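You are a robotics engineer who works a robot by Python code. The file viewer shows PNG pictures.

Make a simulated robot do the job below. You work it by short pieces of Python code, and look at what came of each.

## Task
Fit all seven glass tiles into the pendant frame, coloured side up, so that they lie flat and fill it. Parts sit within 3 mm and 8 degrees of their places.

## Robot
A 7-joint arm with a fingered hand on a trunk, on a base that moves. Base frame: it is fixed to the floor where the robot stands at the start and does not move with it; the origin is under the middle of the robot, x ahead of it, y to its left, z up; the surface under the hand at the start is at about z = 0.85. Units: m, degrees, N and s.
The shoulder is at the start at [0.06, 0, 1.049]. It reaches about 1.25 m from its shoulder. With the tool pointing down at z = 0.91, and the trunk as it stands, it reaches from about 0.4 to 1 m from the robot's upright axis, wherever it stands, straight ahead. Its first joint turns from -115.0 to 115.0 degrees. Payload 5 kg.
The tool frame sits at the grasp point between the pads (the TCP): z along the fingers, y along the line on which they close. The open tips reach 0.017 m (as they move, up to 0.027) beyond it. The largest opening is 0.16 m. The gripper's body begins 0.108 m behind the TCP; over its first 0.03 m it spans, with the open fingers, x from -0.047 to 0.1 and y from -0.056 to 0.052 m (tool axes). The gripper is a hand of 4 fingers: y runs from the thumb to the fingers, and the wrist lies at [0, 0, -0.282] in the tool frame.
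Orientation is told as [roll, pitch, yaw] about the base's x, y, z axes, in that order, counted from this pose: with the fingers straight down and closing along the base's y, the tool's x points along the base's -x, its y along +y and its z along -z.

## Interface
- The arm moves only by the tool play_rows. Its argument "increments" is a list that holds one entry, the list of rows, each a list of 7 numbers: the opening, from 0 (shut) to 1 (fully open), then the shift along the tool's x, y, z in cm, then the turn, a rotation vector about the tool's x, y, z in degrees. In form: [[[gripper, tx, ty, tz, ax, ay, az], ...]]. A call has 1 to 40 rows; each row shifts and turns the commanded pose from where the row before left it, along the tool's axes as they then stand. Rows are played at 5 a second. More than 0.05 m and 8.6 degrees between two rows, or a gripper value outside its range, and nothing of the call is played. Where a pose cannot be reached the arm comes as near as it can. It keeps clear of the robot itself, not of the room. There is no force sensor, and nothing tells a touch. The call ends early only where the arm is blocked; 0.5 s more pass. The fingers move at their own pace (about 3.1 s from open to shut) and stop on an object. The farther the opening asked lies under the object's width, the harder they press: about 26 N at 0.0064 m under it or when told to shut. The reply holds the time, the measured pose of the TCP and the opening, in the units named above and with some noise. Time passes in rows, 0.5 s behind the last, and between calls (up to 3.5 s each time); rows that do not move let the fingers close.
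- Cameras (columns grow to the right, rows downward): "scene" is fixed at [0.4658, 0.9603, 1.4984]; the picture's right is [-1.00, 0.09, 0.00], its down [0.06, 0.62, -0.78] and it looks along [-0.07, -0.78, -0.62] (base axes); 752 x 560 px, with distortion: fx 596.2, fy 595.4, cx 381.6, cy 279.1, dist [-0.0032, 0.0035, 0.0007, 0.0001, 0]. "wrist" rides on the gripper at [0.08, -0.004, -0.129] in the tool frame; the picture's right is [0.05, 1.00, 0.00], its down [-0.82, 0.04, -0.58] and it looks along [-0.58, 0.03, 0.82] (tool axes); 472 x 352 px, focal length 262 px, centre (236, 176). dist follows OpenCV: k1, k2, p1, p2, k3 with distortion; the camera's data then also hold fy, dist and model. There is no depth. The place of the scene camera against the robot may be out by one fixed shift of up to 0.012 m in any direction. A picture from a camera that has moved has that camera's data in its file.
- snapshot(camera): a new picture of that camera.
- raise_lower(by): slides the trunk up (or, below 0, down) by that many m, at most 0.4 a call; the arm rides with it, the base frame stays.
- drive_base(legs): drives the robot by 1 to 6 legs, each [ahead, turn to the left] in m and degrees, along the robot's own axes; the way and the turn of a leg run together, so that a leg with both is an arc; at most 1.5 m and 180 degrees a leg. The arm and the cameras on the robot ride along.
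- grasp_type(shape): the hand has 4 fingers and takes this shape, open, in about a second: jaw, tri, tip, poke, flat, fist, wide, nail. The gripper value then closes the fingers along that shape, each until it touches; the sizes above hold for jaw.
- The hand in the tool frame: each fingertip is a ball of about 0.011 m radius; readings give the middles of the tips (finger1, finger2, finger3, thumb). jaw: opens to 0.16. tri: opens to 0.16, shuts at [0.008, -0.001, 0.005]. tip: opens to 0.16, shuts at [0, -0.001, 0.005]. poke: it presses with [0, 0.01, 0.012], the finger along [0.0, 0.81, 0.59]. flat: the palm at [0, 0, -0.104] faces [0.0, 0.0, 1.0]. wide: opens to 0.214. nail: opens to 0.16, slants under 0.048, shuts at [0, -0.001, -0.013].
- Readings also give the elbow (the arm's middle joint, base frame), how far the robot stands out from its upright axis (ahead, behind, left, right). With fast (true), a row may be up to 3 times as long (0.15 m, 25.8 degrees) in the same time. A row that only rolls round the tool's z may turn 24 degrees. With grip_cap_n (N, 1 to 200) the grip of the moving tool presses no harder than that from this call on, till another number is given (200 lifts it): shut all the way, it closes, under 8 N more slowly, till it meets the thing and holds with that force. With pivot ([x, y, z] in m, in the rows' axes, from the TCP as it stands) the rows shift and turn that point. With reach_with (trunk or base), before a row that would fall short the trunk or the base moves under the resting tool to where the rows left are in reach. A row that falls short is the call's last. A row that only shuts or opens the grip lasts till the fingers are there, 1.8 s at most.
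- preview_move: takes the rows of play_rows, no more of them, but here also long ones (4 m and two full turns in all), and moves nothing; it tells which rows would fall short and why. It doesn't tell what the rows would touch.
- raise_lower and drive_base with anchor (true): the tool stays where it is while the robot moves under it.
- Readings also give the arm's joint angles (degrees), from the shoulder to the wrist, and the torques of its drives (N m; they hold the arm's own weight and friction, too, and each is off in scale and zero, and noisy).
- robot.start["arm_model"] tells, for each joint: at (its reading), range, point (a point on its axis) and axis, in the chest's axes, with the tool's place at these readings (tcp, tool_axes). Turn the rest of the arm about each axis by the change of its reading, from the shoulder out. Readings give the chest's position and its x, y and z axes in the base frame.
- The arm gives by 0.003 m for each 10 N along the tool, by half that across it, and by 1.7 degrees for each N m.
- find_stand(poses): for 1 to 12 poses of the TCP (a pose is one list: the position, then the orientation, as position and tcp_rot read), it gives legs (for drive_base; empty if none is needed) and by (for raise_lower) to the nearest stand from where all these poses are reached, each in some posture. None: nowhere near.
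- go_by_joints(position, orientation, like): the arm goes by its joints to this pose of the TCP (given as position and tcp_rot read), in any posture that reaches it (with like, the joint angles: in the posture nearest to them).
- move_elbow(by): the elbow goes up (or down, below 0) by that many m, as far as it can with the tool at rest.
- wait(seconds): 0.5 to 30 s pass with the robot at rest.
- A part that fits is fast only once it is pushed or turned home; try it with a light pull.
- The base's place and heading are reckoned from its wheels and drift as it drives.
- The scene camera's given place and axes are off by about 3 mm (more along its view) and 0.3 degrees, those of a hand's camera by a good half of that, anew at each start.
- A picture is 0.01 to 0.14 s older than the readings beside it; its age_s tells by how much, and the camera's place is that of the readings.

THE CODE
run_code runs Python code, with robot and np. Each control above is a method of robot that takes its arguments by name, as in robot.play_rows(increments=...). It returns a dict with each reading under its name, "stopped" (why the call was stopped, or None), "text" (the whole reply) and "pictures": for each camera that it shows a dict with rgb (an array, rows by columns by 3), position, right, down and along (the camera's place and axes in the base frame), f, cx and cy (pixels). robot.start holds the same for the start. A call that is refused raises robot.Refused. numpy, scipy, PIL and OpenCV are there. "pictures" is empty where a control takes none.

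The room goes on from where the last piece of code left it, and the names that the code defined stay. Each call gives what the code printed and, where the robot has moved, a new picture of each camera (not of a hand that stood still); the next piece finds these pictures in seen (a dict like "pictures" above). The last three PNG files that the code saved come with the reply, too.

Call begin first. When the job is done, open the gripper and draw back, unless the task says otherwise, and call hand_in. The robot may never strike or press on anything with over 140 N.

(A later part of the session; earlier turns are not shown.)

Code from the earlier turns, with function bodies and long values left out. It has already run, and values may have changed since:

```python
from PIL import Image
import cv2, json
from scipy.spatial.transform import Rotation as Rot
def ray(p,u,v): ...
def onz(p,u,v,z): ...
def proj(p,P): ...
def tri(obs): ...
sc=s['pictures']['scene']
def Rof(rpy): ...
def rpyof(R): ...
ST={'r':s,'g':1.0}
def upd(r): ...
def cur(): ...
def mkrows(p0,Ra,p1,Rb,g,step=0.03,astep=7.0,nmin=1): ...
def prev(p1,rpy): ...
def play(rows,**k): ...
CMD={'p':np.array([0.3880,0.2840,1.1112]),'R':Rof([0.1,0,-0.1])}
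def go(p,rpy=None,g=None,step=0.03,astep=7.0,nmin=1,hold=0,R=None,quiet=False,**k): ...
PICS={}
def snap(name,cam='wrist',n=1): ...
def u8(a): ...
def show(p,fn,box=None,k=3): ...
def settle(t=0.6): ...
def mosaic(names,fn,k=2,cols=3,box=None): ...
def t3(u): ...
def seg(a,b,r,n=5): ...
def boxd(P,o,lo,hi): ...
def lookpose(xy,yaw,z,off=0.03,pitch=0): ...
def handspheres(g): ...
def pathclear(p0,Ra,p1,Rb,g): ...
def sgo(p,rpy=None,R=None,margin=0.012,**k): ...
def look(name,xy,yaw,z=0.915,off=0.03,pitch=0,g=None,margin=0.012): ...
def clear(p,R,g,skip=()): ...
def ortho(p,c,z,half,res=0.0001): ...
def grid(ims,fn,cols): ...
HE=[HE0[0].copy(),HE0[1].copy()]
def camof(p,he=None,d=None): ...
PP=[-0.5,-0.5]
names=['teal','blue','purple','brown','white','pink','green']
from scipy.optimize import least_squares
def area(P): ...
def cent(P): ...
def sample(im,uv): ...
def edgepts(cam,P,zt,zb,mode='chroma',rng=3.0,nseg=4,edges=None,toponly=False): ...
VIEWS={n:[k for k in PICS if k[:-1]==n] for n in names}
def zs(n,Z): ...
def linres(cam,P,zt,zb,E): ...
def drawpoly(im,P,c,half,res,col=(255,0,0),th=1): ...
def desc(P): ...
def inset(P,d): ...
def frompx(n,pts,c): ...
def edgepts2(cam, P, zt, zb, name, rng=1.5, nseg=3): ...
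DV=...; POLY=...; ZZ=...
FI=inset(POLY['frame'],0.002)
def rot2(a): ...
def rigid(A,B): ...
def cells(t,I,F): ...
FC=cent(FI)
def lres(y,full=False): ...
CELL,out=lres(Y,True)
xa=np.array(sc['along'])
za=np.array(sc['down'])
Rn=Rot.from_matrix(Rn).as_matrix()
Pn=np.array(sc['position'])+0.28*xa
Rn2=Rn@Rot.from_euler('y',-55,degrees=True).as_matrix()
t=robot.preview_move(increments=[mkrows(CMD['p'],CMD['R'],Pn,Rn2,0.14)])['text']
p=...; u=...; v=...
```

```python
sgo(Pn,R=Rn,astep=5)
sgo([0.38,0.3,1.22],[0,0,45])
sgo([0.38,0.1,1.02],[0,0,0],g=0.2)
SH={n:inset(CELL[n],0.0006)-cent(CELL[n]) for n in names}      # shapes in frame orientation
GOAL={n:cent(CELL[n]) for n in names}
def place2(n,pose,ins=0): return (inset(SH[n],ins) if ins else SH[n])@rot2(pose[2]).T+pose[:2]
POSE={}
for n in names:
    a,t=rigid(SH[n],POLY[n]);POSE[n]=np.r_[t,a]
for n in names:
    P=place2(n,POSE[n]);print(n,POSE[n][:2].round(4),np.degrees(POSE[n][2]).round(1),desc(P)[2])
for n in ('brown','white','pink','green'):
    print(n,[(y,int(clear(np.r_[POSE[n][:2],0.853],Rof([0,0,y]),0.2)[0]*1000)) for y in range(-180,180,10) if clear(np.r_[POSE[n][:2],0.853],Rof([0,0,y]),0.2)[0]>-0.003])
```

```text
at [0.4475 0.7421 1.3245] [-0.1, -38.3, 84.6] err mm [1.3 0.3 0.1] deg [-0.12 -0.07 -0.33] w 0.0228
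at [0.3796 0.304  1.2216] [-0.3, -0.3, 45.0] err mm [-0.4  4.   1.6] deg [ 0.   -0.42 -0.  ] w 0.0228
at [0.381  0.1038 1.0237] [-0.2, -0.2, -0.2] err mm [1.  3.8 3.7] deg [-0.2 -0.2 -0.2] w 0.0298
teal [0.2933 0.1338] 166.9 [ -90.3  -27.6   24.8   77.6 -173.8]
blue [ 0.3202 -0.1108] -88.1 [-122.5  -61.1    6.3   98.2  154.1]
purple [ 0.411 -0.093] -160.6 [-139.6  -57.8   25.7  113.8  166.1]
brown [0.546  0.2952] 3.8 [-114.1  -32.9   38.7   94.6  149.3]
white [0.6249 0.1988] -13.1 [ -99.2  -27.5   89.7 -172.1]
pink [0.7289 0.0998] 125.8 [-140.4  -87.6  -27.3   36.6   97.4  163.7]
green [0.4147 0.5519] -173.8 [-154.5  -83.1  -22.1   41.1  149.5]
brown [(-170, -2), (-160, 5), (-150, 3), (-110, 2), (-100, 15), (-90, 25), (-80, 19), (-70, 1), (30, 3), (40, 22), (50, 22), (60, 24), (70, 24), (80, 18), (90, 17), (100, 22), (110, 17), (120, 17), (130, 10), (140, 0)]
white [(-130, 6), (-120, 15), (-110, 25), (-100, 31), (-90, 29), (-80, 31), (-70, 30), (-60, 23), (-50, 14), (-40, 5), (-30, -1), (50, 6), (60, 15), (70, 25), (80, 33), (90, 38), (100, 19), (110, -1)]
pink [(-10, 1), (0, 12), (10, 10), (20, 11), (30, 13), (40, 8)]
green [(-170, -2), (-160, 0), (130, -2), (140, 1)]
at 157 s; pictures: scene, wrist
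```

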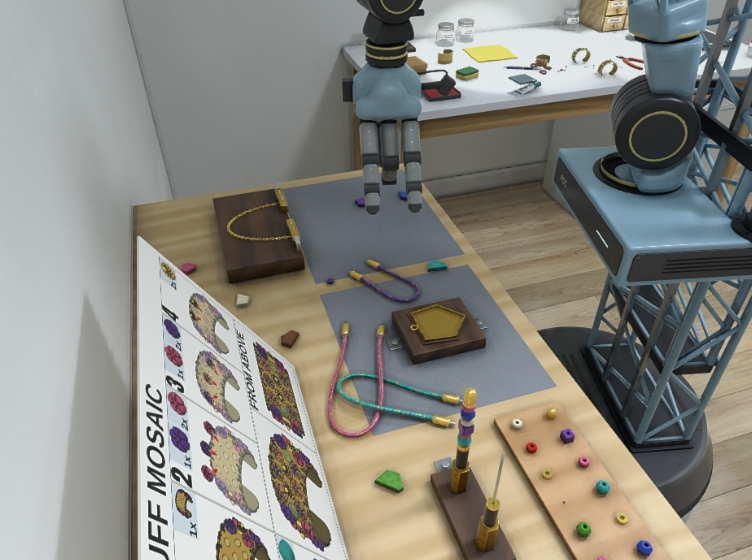

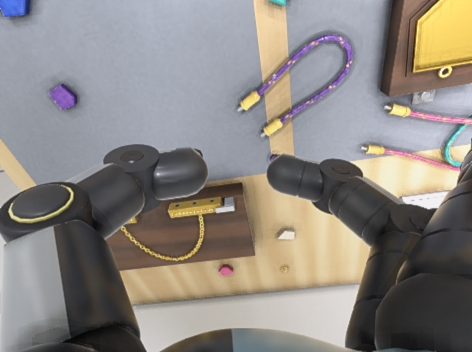

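```python
ZT,ZB=0.856,0.8502
def tedges(cam,P,zt,zb,name,rng): return np.array(edgepts2(cam,P,zt,zb,name,rng))
def fingermask(p):
    im=p['rgb'];mx=im.max(2);mn=im.min(2)
    m=((mx-mn)<28)&(mx<112)
    m[:135]=False
    m=cv2.morphologyEx(m.astype(np.uint8),cv2.MORPH_OPEN,np.ones((5,5),np.uint8))
    return m
def fittile(cam,n,pose,zt=ZT,zb=ZB,mask=None,rngs=(4,2.5,1.5),fn=None,getter=None):
    pose=np.array(pose,float);ins=0.0
    for rng in rngs:
        E=(getter or tedges)(cam,place2(n,pose,ins),zt,zb,n,rng)
        if mask is not None:
            md=cv2.dilate(mask,np.ones((7,7),np.uint8));E=E[md[np.round(E[:,3]).astype(int),np.round(E[:,2]).astype(int)]==0]
        p0=pose.copy()
        def f(x):
            ps=p0+[x[0]*1e-3,x[1]*1e-3,np.radians(x[2])]
            return np.r_[linres(cam,place2(n,ps,x[3]*1e-3+1e-9),zt,zb,E)/0.3,x[3]/0.15,x[0]/3,x[1]/3,x[2]/10]
        so=least_squares(f,np.zeros(4),loss='soft_l1');x=so.x
        pose=p0+[x[0]*1e-3,x[1]*1e-3,np.radians(x[2])];ins=x[3]*1e-3+1e-9
    info=dict(n=len(E),ins=round(float(ins*1e3),2),med=round(float(np.median(np.abs(so.fun[:len(E)]))*0.3),2))
    if fn:
        P=place2(n,pose);c=proj(cam,[*pose[:2],zt])[0];k=8;x0=int(c[0])-60;y0=max(0,int(c[1])-45)
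        im=cv2.resize(u8(cam['rgb'][y0:y0+90,x0:x0+120]),None,fx=k,fy=k,interpolation=cv2.INTER_CUBIC)
        for z,col in((zt,(255,0,0)),(zb,(255,255,0))):
            q=(proj(cam,np.c_[P,np.full(len(P),z)])-[x0,y0]+0.5)*k-0.5
            cv2.polylines(im,[np.round(q*16).astype(np.int32)],True,col,1,cv2.LINE_AA,4)
        for e in E: cv2.circle(im,tuple(np.round((e[2:4]-[x0,y0]+0.5)*k).astype(int)),2,(0,255,255),-1)
        if fn is True: info['im']=im
        else: Image.fromarray(im).save(fn)
    return pose,info
def wait(t=0.8): return upd(robot.wait(seconds=t))
def fmt(p): return '(%.2f, %.2f, %.1f)'%(p[0]*1e3,p[1]*1e3,np.degrees(p[2]))
n='purple';yaw=-62.0
sgo([*POSE[n][:2],0.93],[0,0,yaw],g=0.19)
sgo([*POSE[n][:2],0.872],step=0.01,margin=0.008);settle(1.0)
p=snap('t',n=3);ps,info=fittile(camof(p),n,POSE[n],mask=fingermask(p),fn='a.png');print(fmt(ps),fmt(POSE[n]),info)
```

```text
at [ 0.4116 -0.0937  0.9309] [0.0, 0.0, -62.0] err mm [ 0.6 -0.7  0.9] deg [0. 0. 0.] w 0.0306
at [ 0.4111 -0.0948  0.8724] [0.0, 0.0, -61.9] err mm [ 0.1 -1.8  0.4] deg [0.  0.  0.1] w 0.0306
  settled err [ 0.2 -1.8  0.6] [ 0.05 -0.09  0.1 ] [22.9, 21.3, 14.7, 123.0, -8.8, 36.6, -30.3] 1.0483
(409.01, -93.18, -161.3) (411.02, -93.00, -160.6) {'n': 5, 'ins': -0.0, 'med': 0.03}
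at 162 s; pictures: scene, wrist, a.png
```

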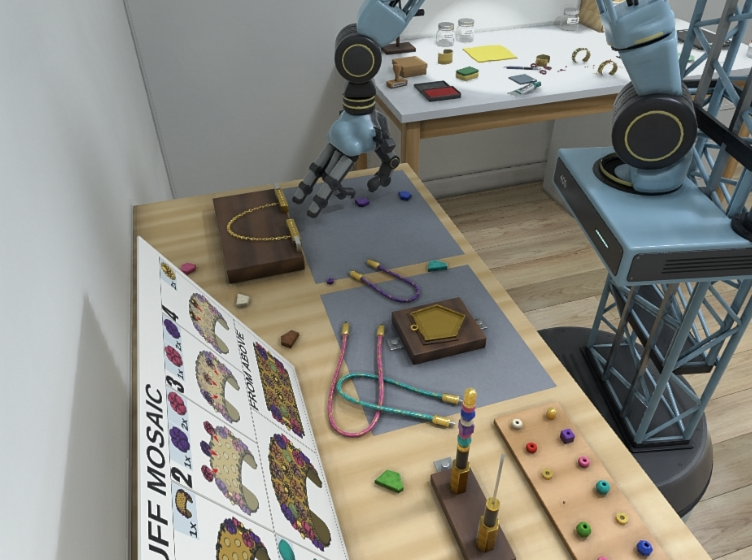

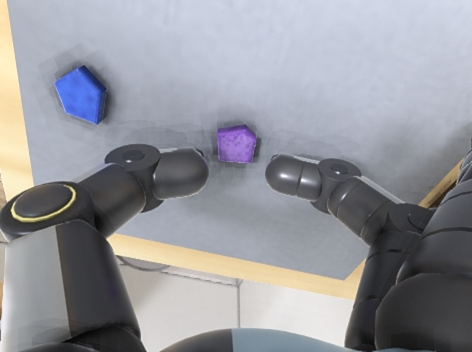

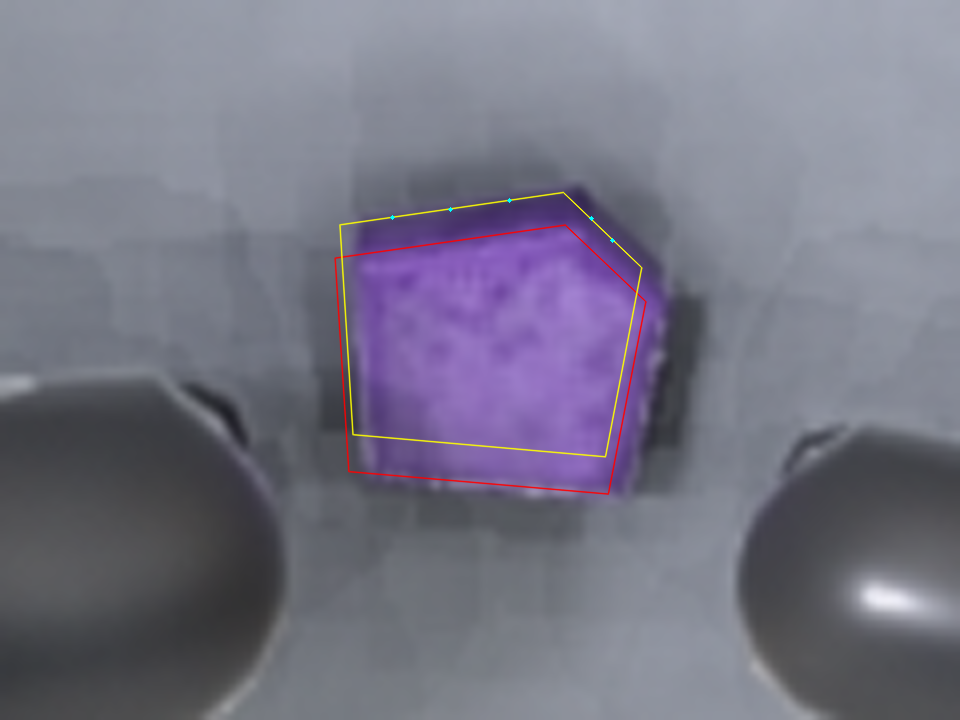

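```python
def toolcam(p,he=None):
    he=he or HE;return dict(position=he[0],right=he[1][:,0],down=he[1][:,1],along=he[1][:,2],f=p['f'],cx=p['cx']+PP[0],cy=p['cy']+PP[1],rgb=p['rgb'])
def fingermask(p,w=None):
    ft=np.array(p['read']['fingertips']);tc=toolcam(p);m=np.zeros(p['rgb'].shape[:2],np.uint8)
    w=p['read']['width'] if w is None else w
    for sg,r,z in((1,0.0112,-0.0115),(-1,0.0127,-0.0138)):
        for t in np.linspace(0,1,8):
            c=np.array([0,sg*(w/2+r+0.03*t),z-0.010*t]);u=proj(tc,c)[0];d=(c-tc['position'])@tc['along']
            cv2.circle(m,(int(round(u[0])),int(round(u[1]))),int(round(r*(1+0.3*t)/d*p['f'])),1,-1)
        c=np.array([0.004,sg*(w/2+0.008),-0.002]);u=proj(tc,c)[0];cv2.circle(m,(int(round(u[0])),int(round(u[1]))),7,1,-1)
    m[165:,:150]=1;m[150:,330:]=1
    return m
ps,info=fittile(camof(p),n,POSE[n],mask=fingermask(p),fn='a.png');print(fmt(ps),fmt(POSE[n]),info)
def shift(a,b,box):
    A=a['rgb'][box[1]:box[3],box[0]:box[2]].mean(2).astype(np.float32);B=b['rgb'][box[1]:box[3],box[0]:box[2]].mean(2).astype(np.float32)
    W=np.eye(2,3,dtype=np.float32)
    try: _,W=cv2.findTransformECC(A,B,W,cv2.MOTION_TRANSLATION,(3,100,1e-6),None,3)
    except cv2.error: return np.array([np.nan,np.nan])
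    return W[:,2]
sgo([*ps[:2],0.854],step=0.004,margin=0.008);settle(1.0)
ref=snap('t',n=2);last=ref
for z in np.arange(0.8535,0.8474,-0.0005):
    go([*ps[:2],z],quiet=True);r=wait(0.5);q=snap('t',n=2)
    print(round(z,4),'tile',shift(last,q,(222,140,252,190)).round(2),'blue',shift(last,q,(20,60,110,150)).round(2),'thumb',shift(ref,q,(150,140,212,205)).round(2),'fing',shift(ref,q,(262,145,330,205)).round(2),r['joint torques'][1],r['joint torques'][3],r['position'][2])
    last=q
    if z<0.8505 and abs(shift(ref,q,(262,145,330,205))[1])>0.4: break
go([*ps[:2],0.856],step=0.003);settle()
```

```text
(410.24, -92.58, -160.9) (411.02, -93.00, -160.6) {'n': 14, 'ins': 0.01, 'med': 0.27}
at [ 0.4102 -0.0927  0.8555] [0.1, 0.0, -61.9] err mm [-0.  -0.1  1.5] deg [ 0.05 -0.09  0.1 ] w 0.0306
  settled err [-0.  -0.1  1.8] [ 0.05 -0.09  0.1 ] [22.3, 22.9, 14.1, 123.5, -9.6, 34.5, -29.6] 1.0483
0.8535 tile [0.01 0.01] blue [0.   0.01] thumb [ 0.01 -0.  ] fing [ 0. -0.] -33.52 -9.12 0.8558
0.853 tile [-0.34  0.84] blue [-1.27  0.79] thumb [-0.04  0.02] fing [ 0.02 -0.02] -33.06 -8.54 0.8541
0.8525 tile [ 0.04 -0.09] blue [-0.01 -0.04] thumb [-0.04  0.01] fing [ 0.01 -0.02] -33.54 -9.41 0.8542
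0.852 tile [-0.04  0.03] blue [0.02 0.03] thumb [-0.04  0.02] fing [ 0.01 -0.02] -33.39 -8.76 0.8541
0.8515 tile [-0.55  0.99] blue [-1.18  0.78] thumb [-0.11  0.04] fing [ 0.   -0.02] -33.88 -8.53 0.853
0.851 tile [-0.02 -0.04] blue [-0.02 -0.  ] thumb [-0.1   0.04] fing [ 0.02 -0.02] -33.39 -9.15 0.853
0.8505 tile [0.01 2.27] blue [1.28 2.8 ] thumb [-0.11  0.08] fing [0.04 0.01] -32.76 -9.09 0.8534
0.85 tile [-0.36  1.07] blue [-1.26  0.92] thumb [-0.18  0.1 ] fing [0.06 0.02] -34.12 -7.93 0.8523
0.8495 tile [ 0.11 -0.05] blue [-0.02 -0.08] thumb [-0.18  0.11] fing [0.05 0.03] -33.76 -8.85 0.8524
0.849 tile [-0.27  0.95] blue [-1.37  0.89] thumb [-0.22  0.15] fing [0.06 0.02] -34.12 -8.8 0.8514
0.8485 tile [ 0.78 -1.08] blue [ 0.37 -1.41] thumb [-0.22  0.13] fing [0.11 0.01] -33.59 -9.14 0.8495
0.848 tile [-1.11  0.08] blue [-3.55 -0.44] thumb [-0.27  0.15] fing [-0.02 -0.01] -34.54 -8.72 0.85
0.8475 tile [-0.04  0.02] blue [-0.   -0.02] thumb [-0.27  0.15] fing [-0.03 -0.01] -33.71 -8.6 0.85
at [ 0.4113 -0.0927  0.8579] [0.1, -0.1, -61.9] err mm [ 1.1 -0.1  1.9] deg [-0.04 -0.14  0.1 ] w 0.0306
  settled err [ 1.1 -0.1  1.8] [ 0.05 -0.09  0.1 ] [22.3, 22.7, 14.1, 123.5, -9.5, 34.7, -29.7] 1.0483
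at 177 s; pictures: scene, wrist, a.png
```

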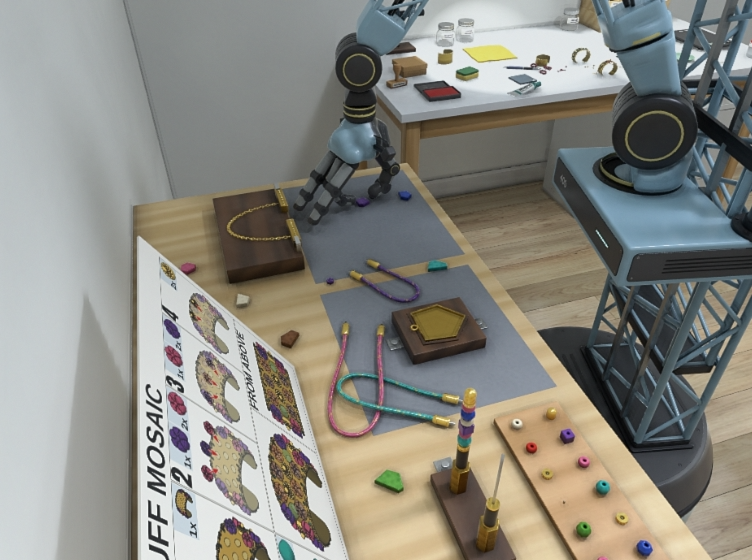

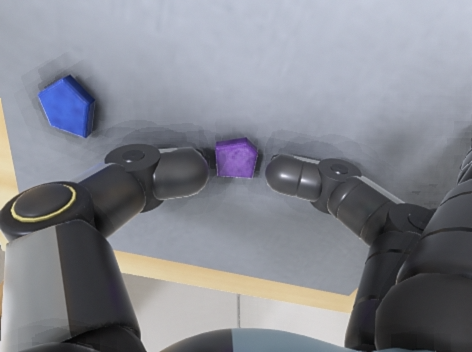

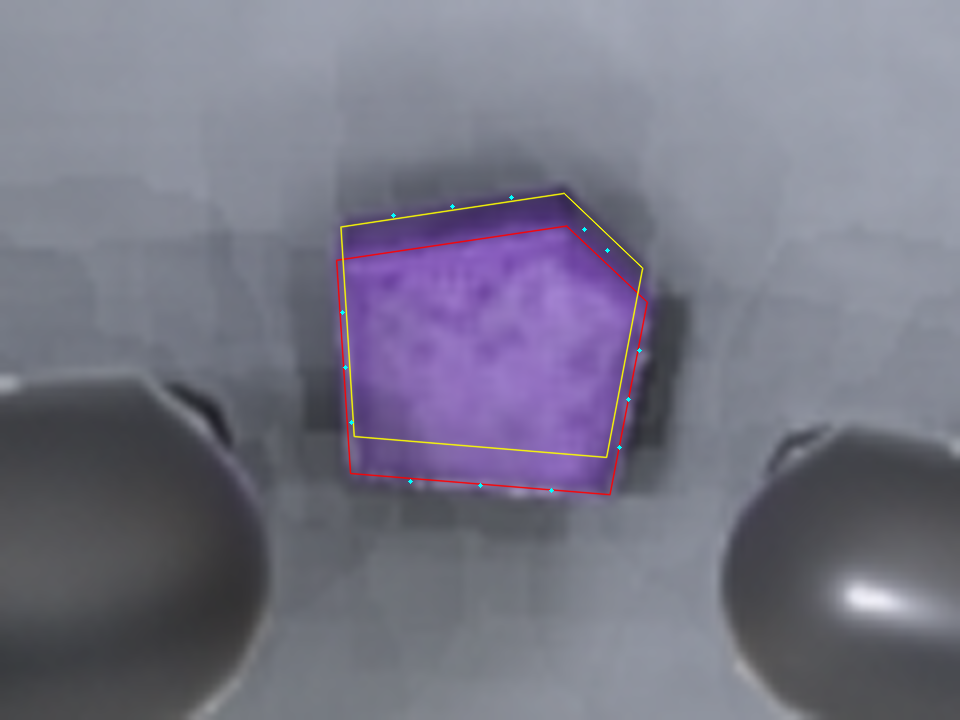

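```python
def trunk(by):
    r=upd(robot.raise_lower(by=float(by)));CMD['p']=CMD['p']+[0,0,by];return r
ref=snap('t',n=2);last=ref
for i in range(8):
    r=trunk(-0.0005 if i<4 else -0.001);t1=r['time_s'];r=wait(0.5);q=snap('t',n=2)
    print(CMD['p'][2].round(4),'tile',shift(last,q,(222,130,252,190)).round(2),'blue',shift(last,q,(20,60,110,150)).round(2),'thumb',shift(ref,q,(165,155,200,205)).round(2),'fing',shift(ref,q,(275,160,330,205)).round(2),r['joint torques'][1],r['joint torques'][3],r['position'],r['chest position'][2],t1)
    last=q
```

```text
0.8555 tile [-0.47  1.03] blue [-1.2  0.8] thumb [-0.03 -0.02] fing [0.   0.01] -33.98 -8.96 [0.4105, -0.093, 0.8562] 1.0483 177.7
0.855 tile [ 0.01 -0.03] blue [-0.02 -0.01] thumb [-0.05 -0.01] fing [ 0. -0.] -33.49 -8.87 [0.4106, -0.093, 0.8562] 1.0483 178.6
0.8545 tile [-0.32  0.92] blue [-1.29  0.84] thumb [-0.08 -0.05] fing [-0.02  0.  ] -33.62 -9.01 [0.4121, -0.0933, 0.8553] 1.0483 179.8
0.854 tile [0.02 0.01] blue [-0.02 -0.06] thumb [-0.07 -0.06] fing [-0.01 -0.01] -33.52 -9.54 [0.4121, -0.0933, 0.8553] 1.0483 180.8
0.853 tile [-0.21  0.88] blue [-1.15  0.86] thumb [-0.11 -0.06] fing [-0.03  0.01] -33.24 -9.04 [0.4113, -0.0921, 0.8551] 1.0461 182.1
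0.852 tile [-0.33  0.9 ] blue [-1.12  0.83] thumb [-0.1  -0.07] fing [-0.03  0.01] -34.94 -9.1 [0.4119, -0.0938, 0.8536] 1.0461 183.1
0.851 tile [-0.32  0.96] blue [-1.16  0.7 ] thumb [-0.15 -0.1 ] fing [-0.03  0.01] -34.2 -8.68 [0.411, -0.0922, 0.8525] 1.0461 184.2
0.85 tile [0.06 0.67] blue [-0.39  0.71] thumb [-0.17 -0.12] fing [-0.03 -0.  ] -32.19 -9.38 [0.4109, -0.0922, 0.8518] 1.0435 185.6
at 186 s; pictures: scene, wrist
```

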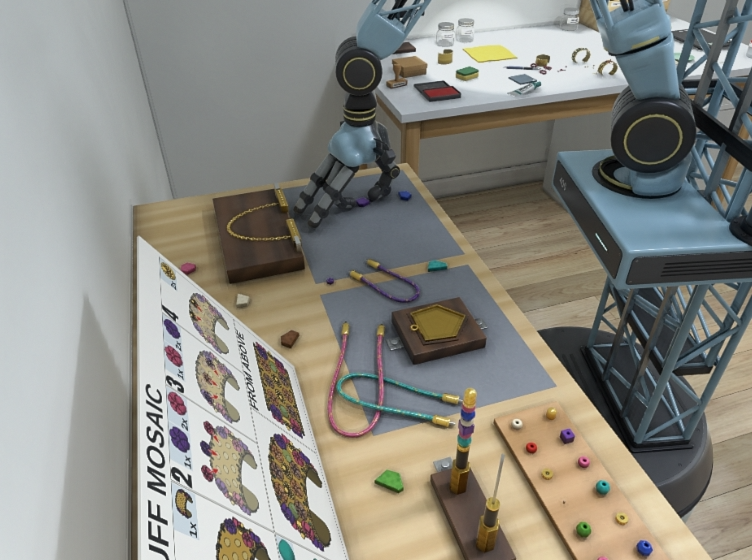

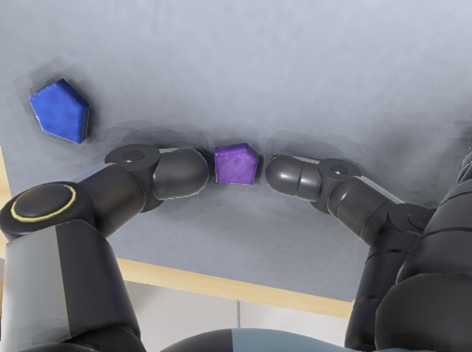

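```python
for i in range(5):
    go(CMD['p']+[0,0,-0.001],quiet=True);r=wait(0.5);q=snap('t%d'%i,n=2)
    print(CMD['p'][2].round(4),'tile',shift(last,q,(222,130,252,190)).round(2),'blue',shift(last,q,(20,60,110,150)).round(2),'thumb',shift(ref,q,(165,155,200,205)).round(2),'fing',shift(ref,q,(275,160,330,205)).round(2),r['joint torques'][1],r['joint torques'][3],r['position'],r['joint angles'],r['fingertips'][1],r['fingertips'][3])
    last=q
mosaic(['t0','t2','t4'],'a.png',k=6,cols=1,box=(150,130,330,210))
go(CMD['p']+[0,0,0.012],step=0.004);settle()
```

```text
0.849 tile [-0.18  1.46] blue [-2.15  1.21] thumb [-0.07 -0.16] fing [-0.02 -0.01] -33.73 -9.13 [0.4106, -0.0931, 0.8495] [22.7, 22.9, 14.6, 123.5, -9.9, 34.6, -29.2] [0.0001, 0.0253, -0.0126] [-0.0003, -0.0282, -0.0148]
0.848 tile [-0.19  0.81] blue [-1.12  0.77] thumb [-0.02 -0.21] fing [-0.07 -0.01] -33.94 -8.36 [0.4114, -0.0932, 0.8488] [22.7, 23.0, 14.6, 123.5, -10.0, 34.5, -29.2] [0.0001, 0.0253, -0.0126] [-0.0003, -0.0282, -0.0148]
0.847 tile [-0.76 -0.38] blue [-1.98 -0.77] thumb [ 0.06 -0.  ] fing [-0.64  0.08] -33.09 -8.84 [0.412, -0.0927, 0.8484] [22.6, 23.1, 14.6, 123.4, -10.0, 34.5, -29.2] [0.0001, 0.0253, -0.0126] [-0.0003, -0.0282, -0.0148]
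0.846 tile [0.54 0.15] blue [0.97 0.41] thumb [-0.25 -0.33] fing [0.88 0.07] -31.59 -8.12 [0.4116, -0.0927, 0.8486] [22.6, 23.0, 14.6, 123.5, -10.0, 34.5, -29.1] [-0.0004, 0.0264, -0.0123] [-0.0003, -0.0282, -0.0148]
0.845 tile [-0.6 -0.2] blue [-0.65 -0.22] thumb [-1.33 -0.34] fing [ 0.  -0.3] -30.6 -7.98 [0.4119, -0.0925, 0.8488] [22.6, 23.0, 14.6, 123.4, -10.0, 34.4, -29.2] [0.0002, 0.0253, -0.0123] [-0.0003, -0.0282, -0.0148]
at [ 0.4107 -0.0917  0.8584] [0.1, -0.2, -61.9] err mm [0.5 0.9 1.4] deg [-0.13 -0.18  0.1 ] w 0.0316
  settled err [0.4 1.  1.3] [-0.04 -0.14  0.1 ] [22.9, 22.0, 14.9, 123.3, -9.5, 35.6, -29.6] 1.0435
at 193 s; pictures: scene, wrist, a.png
```

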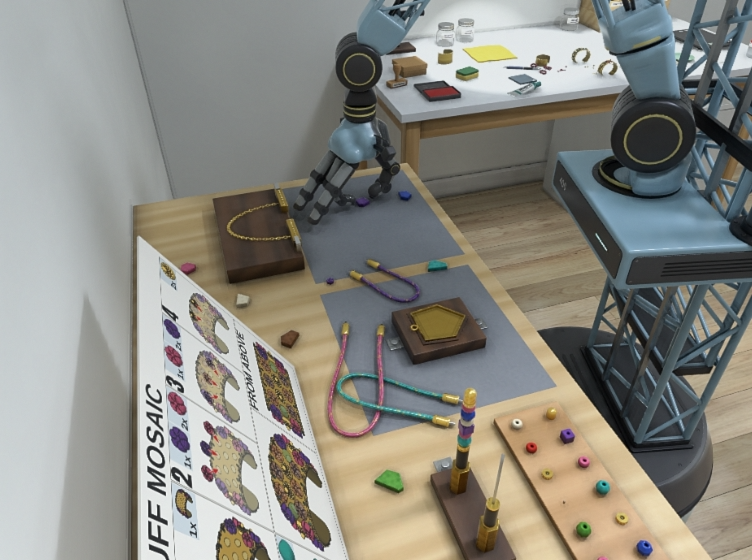

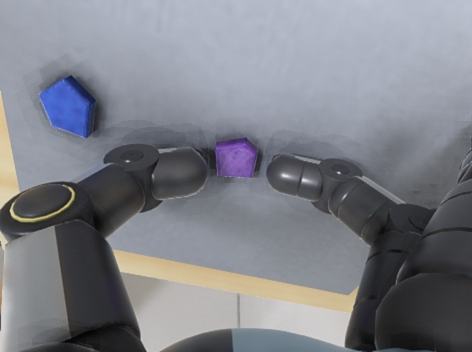

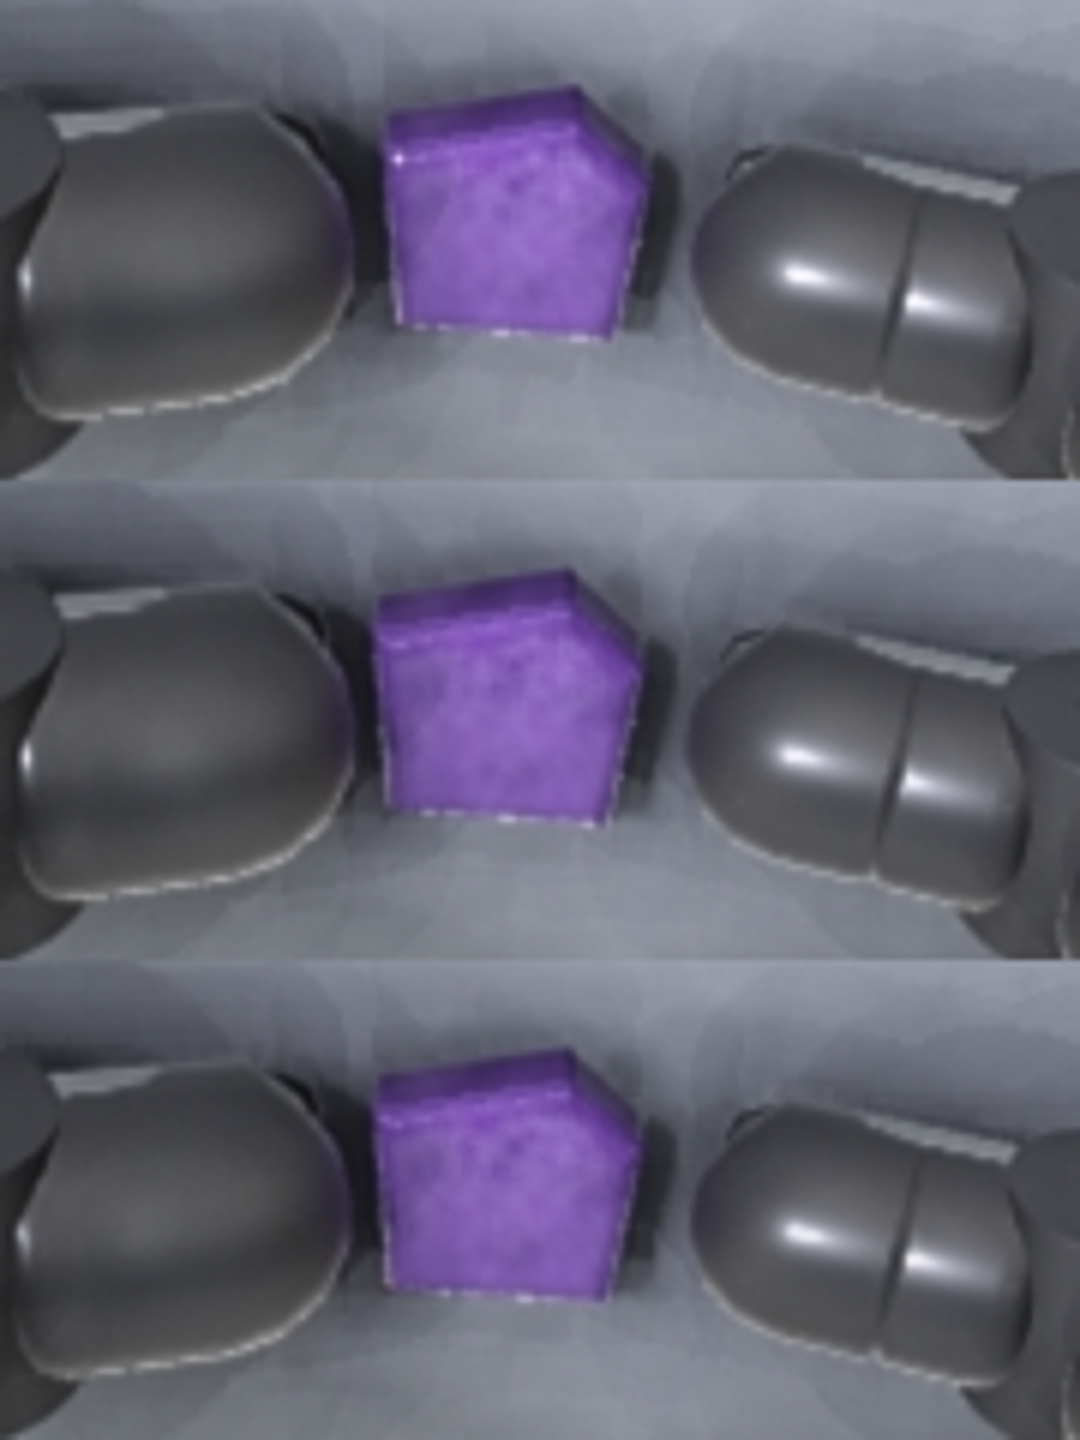

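```python
TOUCH=[PICS['t1'],PICS['t2'],PICS['t4']]
c1=camof(PICS['f1'],d=DV['f1'])
BLK=np.array([onz(c1,t3(u),t3(v),0.872)[:2] for u,v in [(540,313),(619,706),(951,649),(901,246)]])
print(BLK,area(BLK))
if area(BLK)<0: BLK=BLK[::-1]
def blkedges(cam,B,zt,zb,rng):
    # only edges that face away from the camera (clean silhouette of the top)
    E=edgepts(cam,B,zt,zb,lambda pr:-pr[:,2]-0.3*pr[:,1],rng,8)
    return np.array(E)
fv=VIEWS['frame'][1:];ZK=[0.872,0.8502]
for rng in (4,2,1.5):
    OB={v:blkedges(camof(PICS[v],d=DV[v]),BLK,ZK[0],ZK[1],rng) for v in fv}
    def f(x): return np.concatenate([linres(camof(PICS[v],d=DV[v]),x[:8].reshape(4,2)*1e-3,x[8]*1e-3,x[9]*1e-3,OB[v])/0.3 for v in fv])
    so=least_squares(f,np.r_[BLK.ravel(),ZK]*1e3,loss='soft_l1');BLK=so.x[:8].reshape(4,2)*1e-3;ZK=so.x[8:]*1e-3
    print(ZK,np.median(np.abs(so.fun))*0.3,desc(BLK))
ims=[]
for v in fv:
    cam=camof(PICS[v],d=DV[v]);im=cv2.resize(u8(cam['rgb'][:250,120:370]),None,fx=2.4,fy=2.4,interpolation=cv2.INTER_CUBIC)
    for P,z,col in((BLK,ZK[0],(255,0,0)),(BLK,ZK[1],(255,255,0)),(FI,0.8736,(0,0,255))):
        q=(proj(cam,np.c_[P,np.full(len(P),z)])-[120,0]+0.5)*2.4-0.5;cv2.polylines(im,[np.round(q*16).astype(np.int32)],True,col,1,cv2.LINE_AA,4)
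    ims.append(im)
grid(ims,'a.png',3)
# inner wall profile: far rim, top inner edge and floor edge
import matplotlib; matplotlib.use('Agg'); import matplotlib.pyplot as plt
fig,ax=plt.subplots(2,3,figsize=(15,8))
for a,(v,i) in zip(ax.ravel(),[('f6',4),('f4',2),('f2',3),('f3',2),('f5',4),('f1',3)]):
    cam=camof(PICS[v],d=DV[v]);P=POLY['frame'];A,B=P[i],P[(i+1)%5];e=(B-A)/np.linalg.norm(B-A);nr=np.array([e[1],-e[0]])
    o=np.arange(-0.009,0.003,0.0001);pts=np.array([[np.r_[A+(B-A)*t+nr*k,ZZ['ft']] for k in o] for t in np.linspace(0.2,0.8,40)])
    pr=sample(cam['rgb'],proj(cam,pts.reshape(-1,3)).reshape(40,-1,2)).mean(0)
    m=(A+B)/2;tn=((m-cam['position'][:2])@nr)/(cam['position'][2]-ZZ['ft'])
    a.plot(o*1e3,pr[:,1]);a.set_title('%s e%d tan %.2f'%(v,i,tn));a.grid()
plt.savefig('b.png')
```

```text
[[0.27497157 0.2428182 ]
 [0.38606858 0.26674072]
 [0.36483424 0.36339787]
 [0.25313667 0.33854353]] 0.011240638494814204
[0.87031401 0.84031323] 0.2222561981516913 (array([115.7,  99.6, 116.6,  99.9]), array([90.2, 90.3, 89.8, 89.6]), array([  12.9,  102.6, -167.3,  -76.9]))
[0.87030418 0.83737076] 0.2052223858563309 (array([115.5,  99.5, 116.7, 100. ]), array([90.1, 90.6, 89.6, 89.7]), array([  13. ,  102.4, -167.3,  -77. ]))
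[0.87011624 0.83728096] 0.19573226971884417 (array([115.5,  99.5, 116.7, 100.3]), array([89.8, 90.8, 89.6, 89.8]), array([  13.1,  102.3, -167.3,  -77.1]))
Traceback (most recent call last):
  File "code33", line 25, in <module>
    import matplotlib; matplotlib.use('Agg'); import matplotlib.pyplot as plt
    ^^^^^^^^^^^^^^^^^
ModuleNotFoundError: No module named 'matplotlib'
at 193 s; pictures: a.png
```

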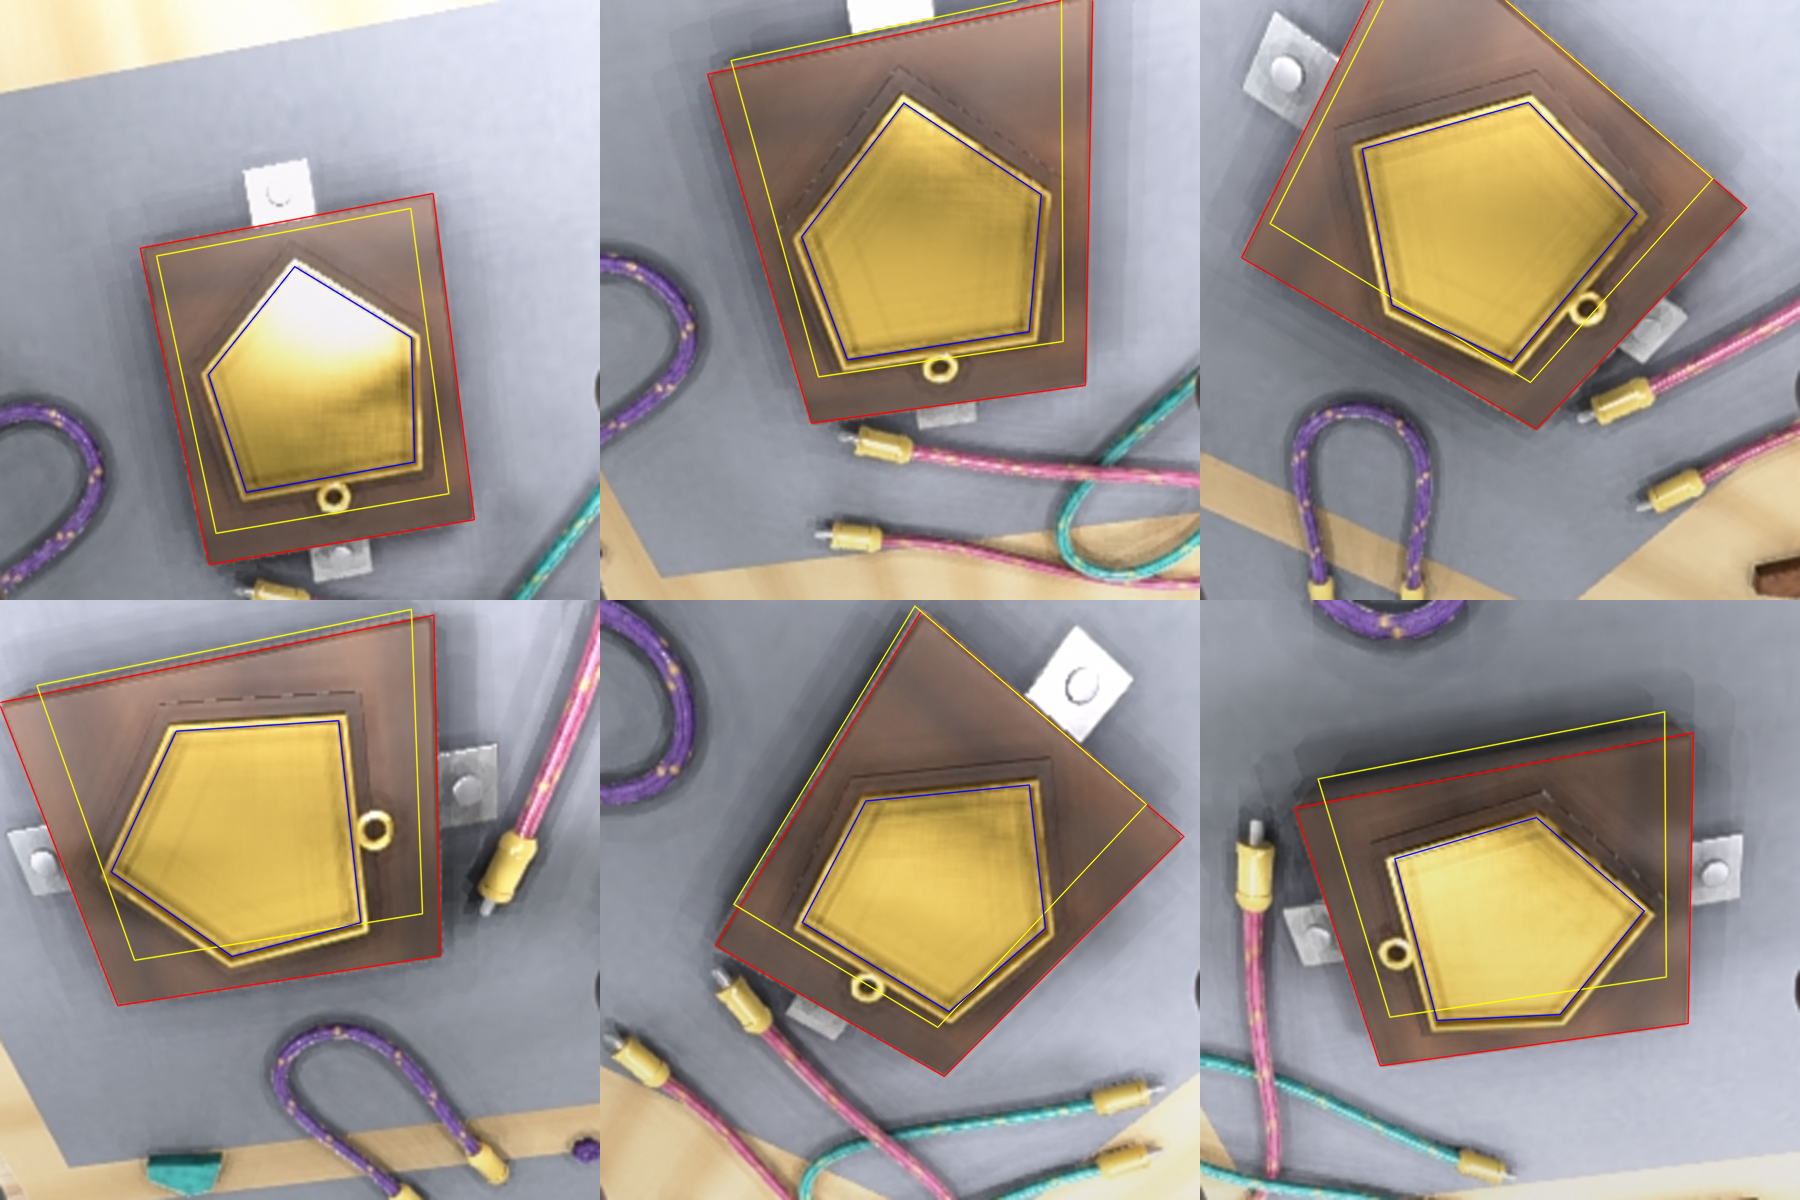

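```python
def prof(v,i):
    cam=camof(PICS[v],d=DV[v]);P=POLY['frame'];A,B=P[i],P[(i+1)%5];e=(B-A)/np.linalg.norm(B-A);nr=np.array([e[1],-e[0]])
    o=np.arange(-0.007,0.0011,0.00025);pts=np.array([[np.r_[A+(B-A)*t+nr*k,ZZ['ft']] for k in o] for t in np.linspace(0.2,0.8,40)])
    pr=sample(cam['rgb'],proj(cam,pts.reshape(-1,3)).reshape(40,-1,2)).mean(0)
    m=(A+B)/2;tn=((m-cam['position'][:2])@nr)/(cam['position'][2]-ZZ['ft'])
    print(v,i,'tan %.2f'%tn,' '.join('%.2f:%d'%(a*1e3,b) for a,b in zip(o,pr[:,1])))
for v,i in [('f6',4),('f4',2),('f2',3)]: prof(v,i)
sgo([*CMD['p'][:2],0.93],step=0.015)
sgo([0.36,0.1,0.95],[0,0,-62],g=0.1)
sgo([*FC,0.93],[0,0,-90])
for k,yaw in enumerate((-180,-135,-90,-45,0,45,100)):
    if k==0: sgo([*FC,0.93],[0,0,-135],quiet=True)
    sgo([*FC,0.905],[0,0,yaw],quiet=True);sgo([*FC,0.89],step=0.005,margin=0.003,quiet=True);settle();snap('g%d'%k,n=3)
mosaic(['g%d'%k for k in range(7)],'a.png',k=1.6,cols=4,box=(90,30,390,280))
```

```text
f6 4 tan 0.73 -7.00:172 -6.75:173 -6.50:173 -6.25:173 -6.00:171 -5.75:165 -5.50:155 -5.25:141 -5.00:126 -4.75:112 -4.50:100 -4.25:92 -4.00:87 -3.75:85 -3.50:88 -3.25:94 -3.00:102 -2.75:111 -2.50:121 -2.25:132 -2.00:144 -1.75:157 -1.50:168 -1.25:175 -1.00:179 -0.75:177 -0.50:168 -0.25:155 0.00:141 0.25:128 0.50:118 0.75:111 1.00:106
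f4 2 tan 0.54 -7.00:171 -6.75:172 -6.50:172 -6.25:173 -6.00:174 -5.75:175 -5.50:175 -5.25:172 -5.00:166 -4.75:155 -4.50:140 -4.25:123 -4.00:109 -3.75:99 -3.50:96 -3.25:97 -3.00:104 -2.75:114 -2.50:127 -2.25:142 -2.00:159 -1.75:178 -1.50:194 -1.25:205 -1.00:208 -0.75:200 -0.50:183 -0.25:161 0.00:136 0.25:114 0.50:97 0.75:84 1.00:77
f2 3 tan 0.58 -7.00:141 -6.75:141 -6.50:143 -6.25:145 -6.00:147 -5.75:148 -5.50:147 -5.25:144 -5.00:136 -4.75:125 -4.50:112 -4.25:101 -4.00:94 -3.75:91 -3.50:93 -3.25:99 -3.00:109 -2.75:119 -2.50:129 -2.25:141 -2.00:153 -1.75:165 -1.50:176 -1.25:184 -1.00:186 -0.75:181 -0.50:171 -0.25:157 0.00:143 0.25:130 0.50:120 0.75:113 1.00:108
at [ 0.4091 -0.0923  0.931 ] [0.1, -0.2, -61.9] err mm [-1.1  0.3  1. ] deg [-0.13 -0.18  0.1 ] w 0.0316
at [0.359  0.1004 0.95  ] [0.1, -0.3, -61.9] err mm [-1.   0.4  0. ] deg [-0.22 -0.23  0.1 ] w 0.015
at [0.322  0.3029 0.928 ] [0.1, -0.5, -90.0] err mm [ 1.9 -0.  -2. ] deg [-0.5 -0.1  0. ] w 0.015
  settled err [ 1.9  1.1 -0.5] [-0.3  0.  -0. ] [-28.0, 18.8, 9.0, 122.3, -4.9, 39.4, 130.2] 1.0429
Traceback (most recent call last):
  File "code34", line 14, in <module>
    sgo([*FC,0.905],[0,0,yaw],quiet=True);sgo([*FC,0.89],step=0.005,margin=0.003,quiet=True);settle();snap('g%d'%k,n=3)
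    ~~~^^^^^^^^^^^^^^^^^^^^^^^^^^^^^^^^^^
  File "code13", line 12, in sgo
    if c[0]<margin: raise RuntimeError('clearance %s'%(c,))
                    ^^^^^^^^^^^^^^^^^^^^^^^^^^^^^^^^^^^^^^^
RuntimeError: clearance (0.00800000000000002, 'fblock')
at 204 s; pictures: scene, wrist
```

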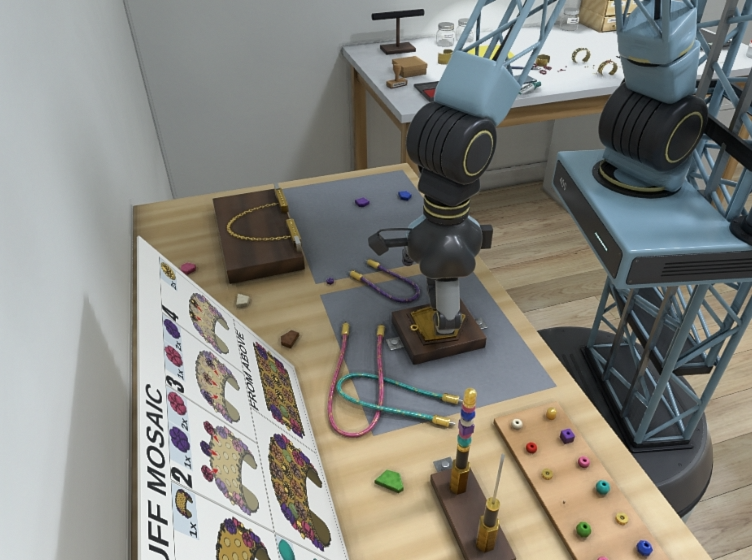

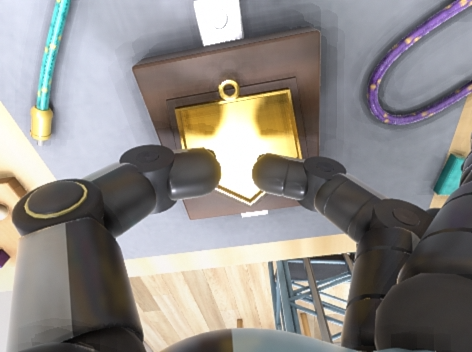

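```python
_clear=clear
def clear(p,R,g,skip=()):
    a=_clear(p,R,g,skip=tuple(skip)+('fblock',))
    if 'fblock' in skip: return a
    S=handspheres(g);P=S[:,:3]@R.T+p
    b=float((boxd(P,np.array([0.319,0.303,0]),(-0.059,-0.051,0),(0.059,0.051,0.8775))-S[:,3]).min())
    return a if a[0]<b else (b,'fblock')
for k,yaw in enumerate((-180,-135,-90,-45,0,45,100)):
    if k==0: continue
    sgo([*FC,0.905],[0,0,yaw],quiet=True,margin=0.005);sgo([*FC,0.89],step=0.005,margin=0.005,quiet=True);settle();snap('g%d'%k,n=3)
mosaic(['g%d'%k for k in range(7)],'a.png',k=1.6,cols=4,box=(90,30,390,280))
```

```text
settled err [ 1.5  1.3 -1.5] [-0.07 -0.21 -0.  ] [-20.5, 19.2, 17.4, 122.7, -9.3, 39.1, 89.2] 1.0429
  settled err [ 0.5 -0.3  0. ] [-0.1  0.1 -0.1] [-11.3, 20.5, 28.1, 122.6, -15.0, 40.1, 49.4] 1.0424
  settled err [ 1.3  1.  -1.2] [-0.   -0.28 -0.2 ] [-2.5, 22.7, 38.9, 122.8, -22.0, 41.1, 11.0] 1.0437
  settled err [-0.   0.7 -2.3] [-0.1  0.  -0.1] [5.2, 26.0, 48.7, 122.7, -28.9, 43.2, -27.7] 1.0437
  settled err [ 0.4  0.5 -2.3] [ 0.14 -0.14 -0.3 ] [13.1, 31.1, 59.5, 122.7, -37.9, 46.8, -64.5] 1.0428
  settled err [ 1.   1.3 -3.2] [-0.06 -0.21 -0.1 ] [19.8, 40.0, 71.3, 122.6, -49.0, 54.1, -109.8] 1.0428
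at 226 s; pictures: scene, wrist, a.png
```

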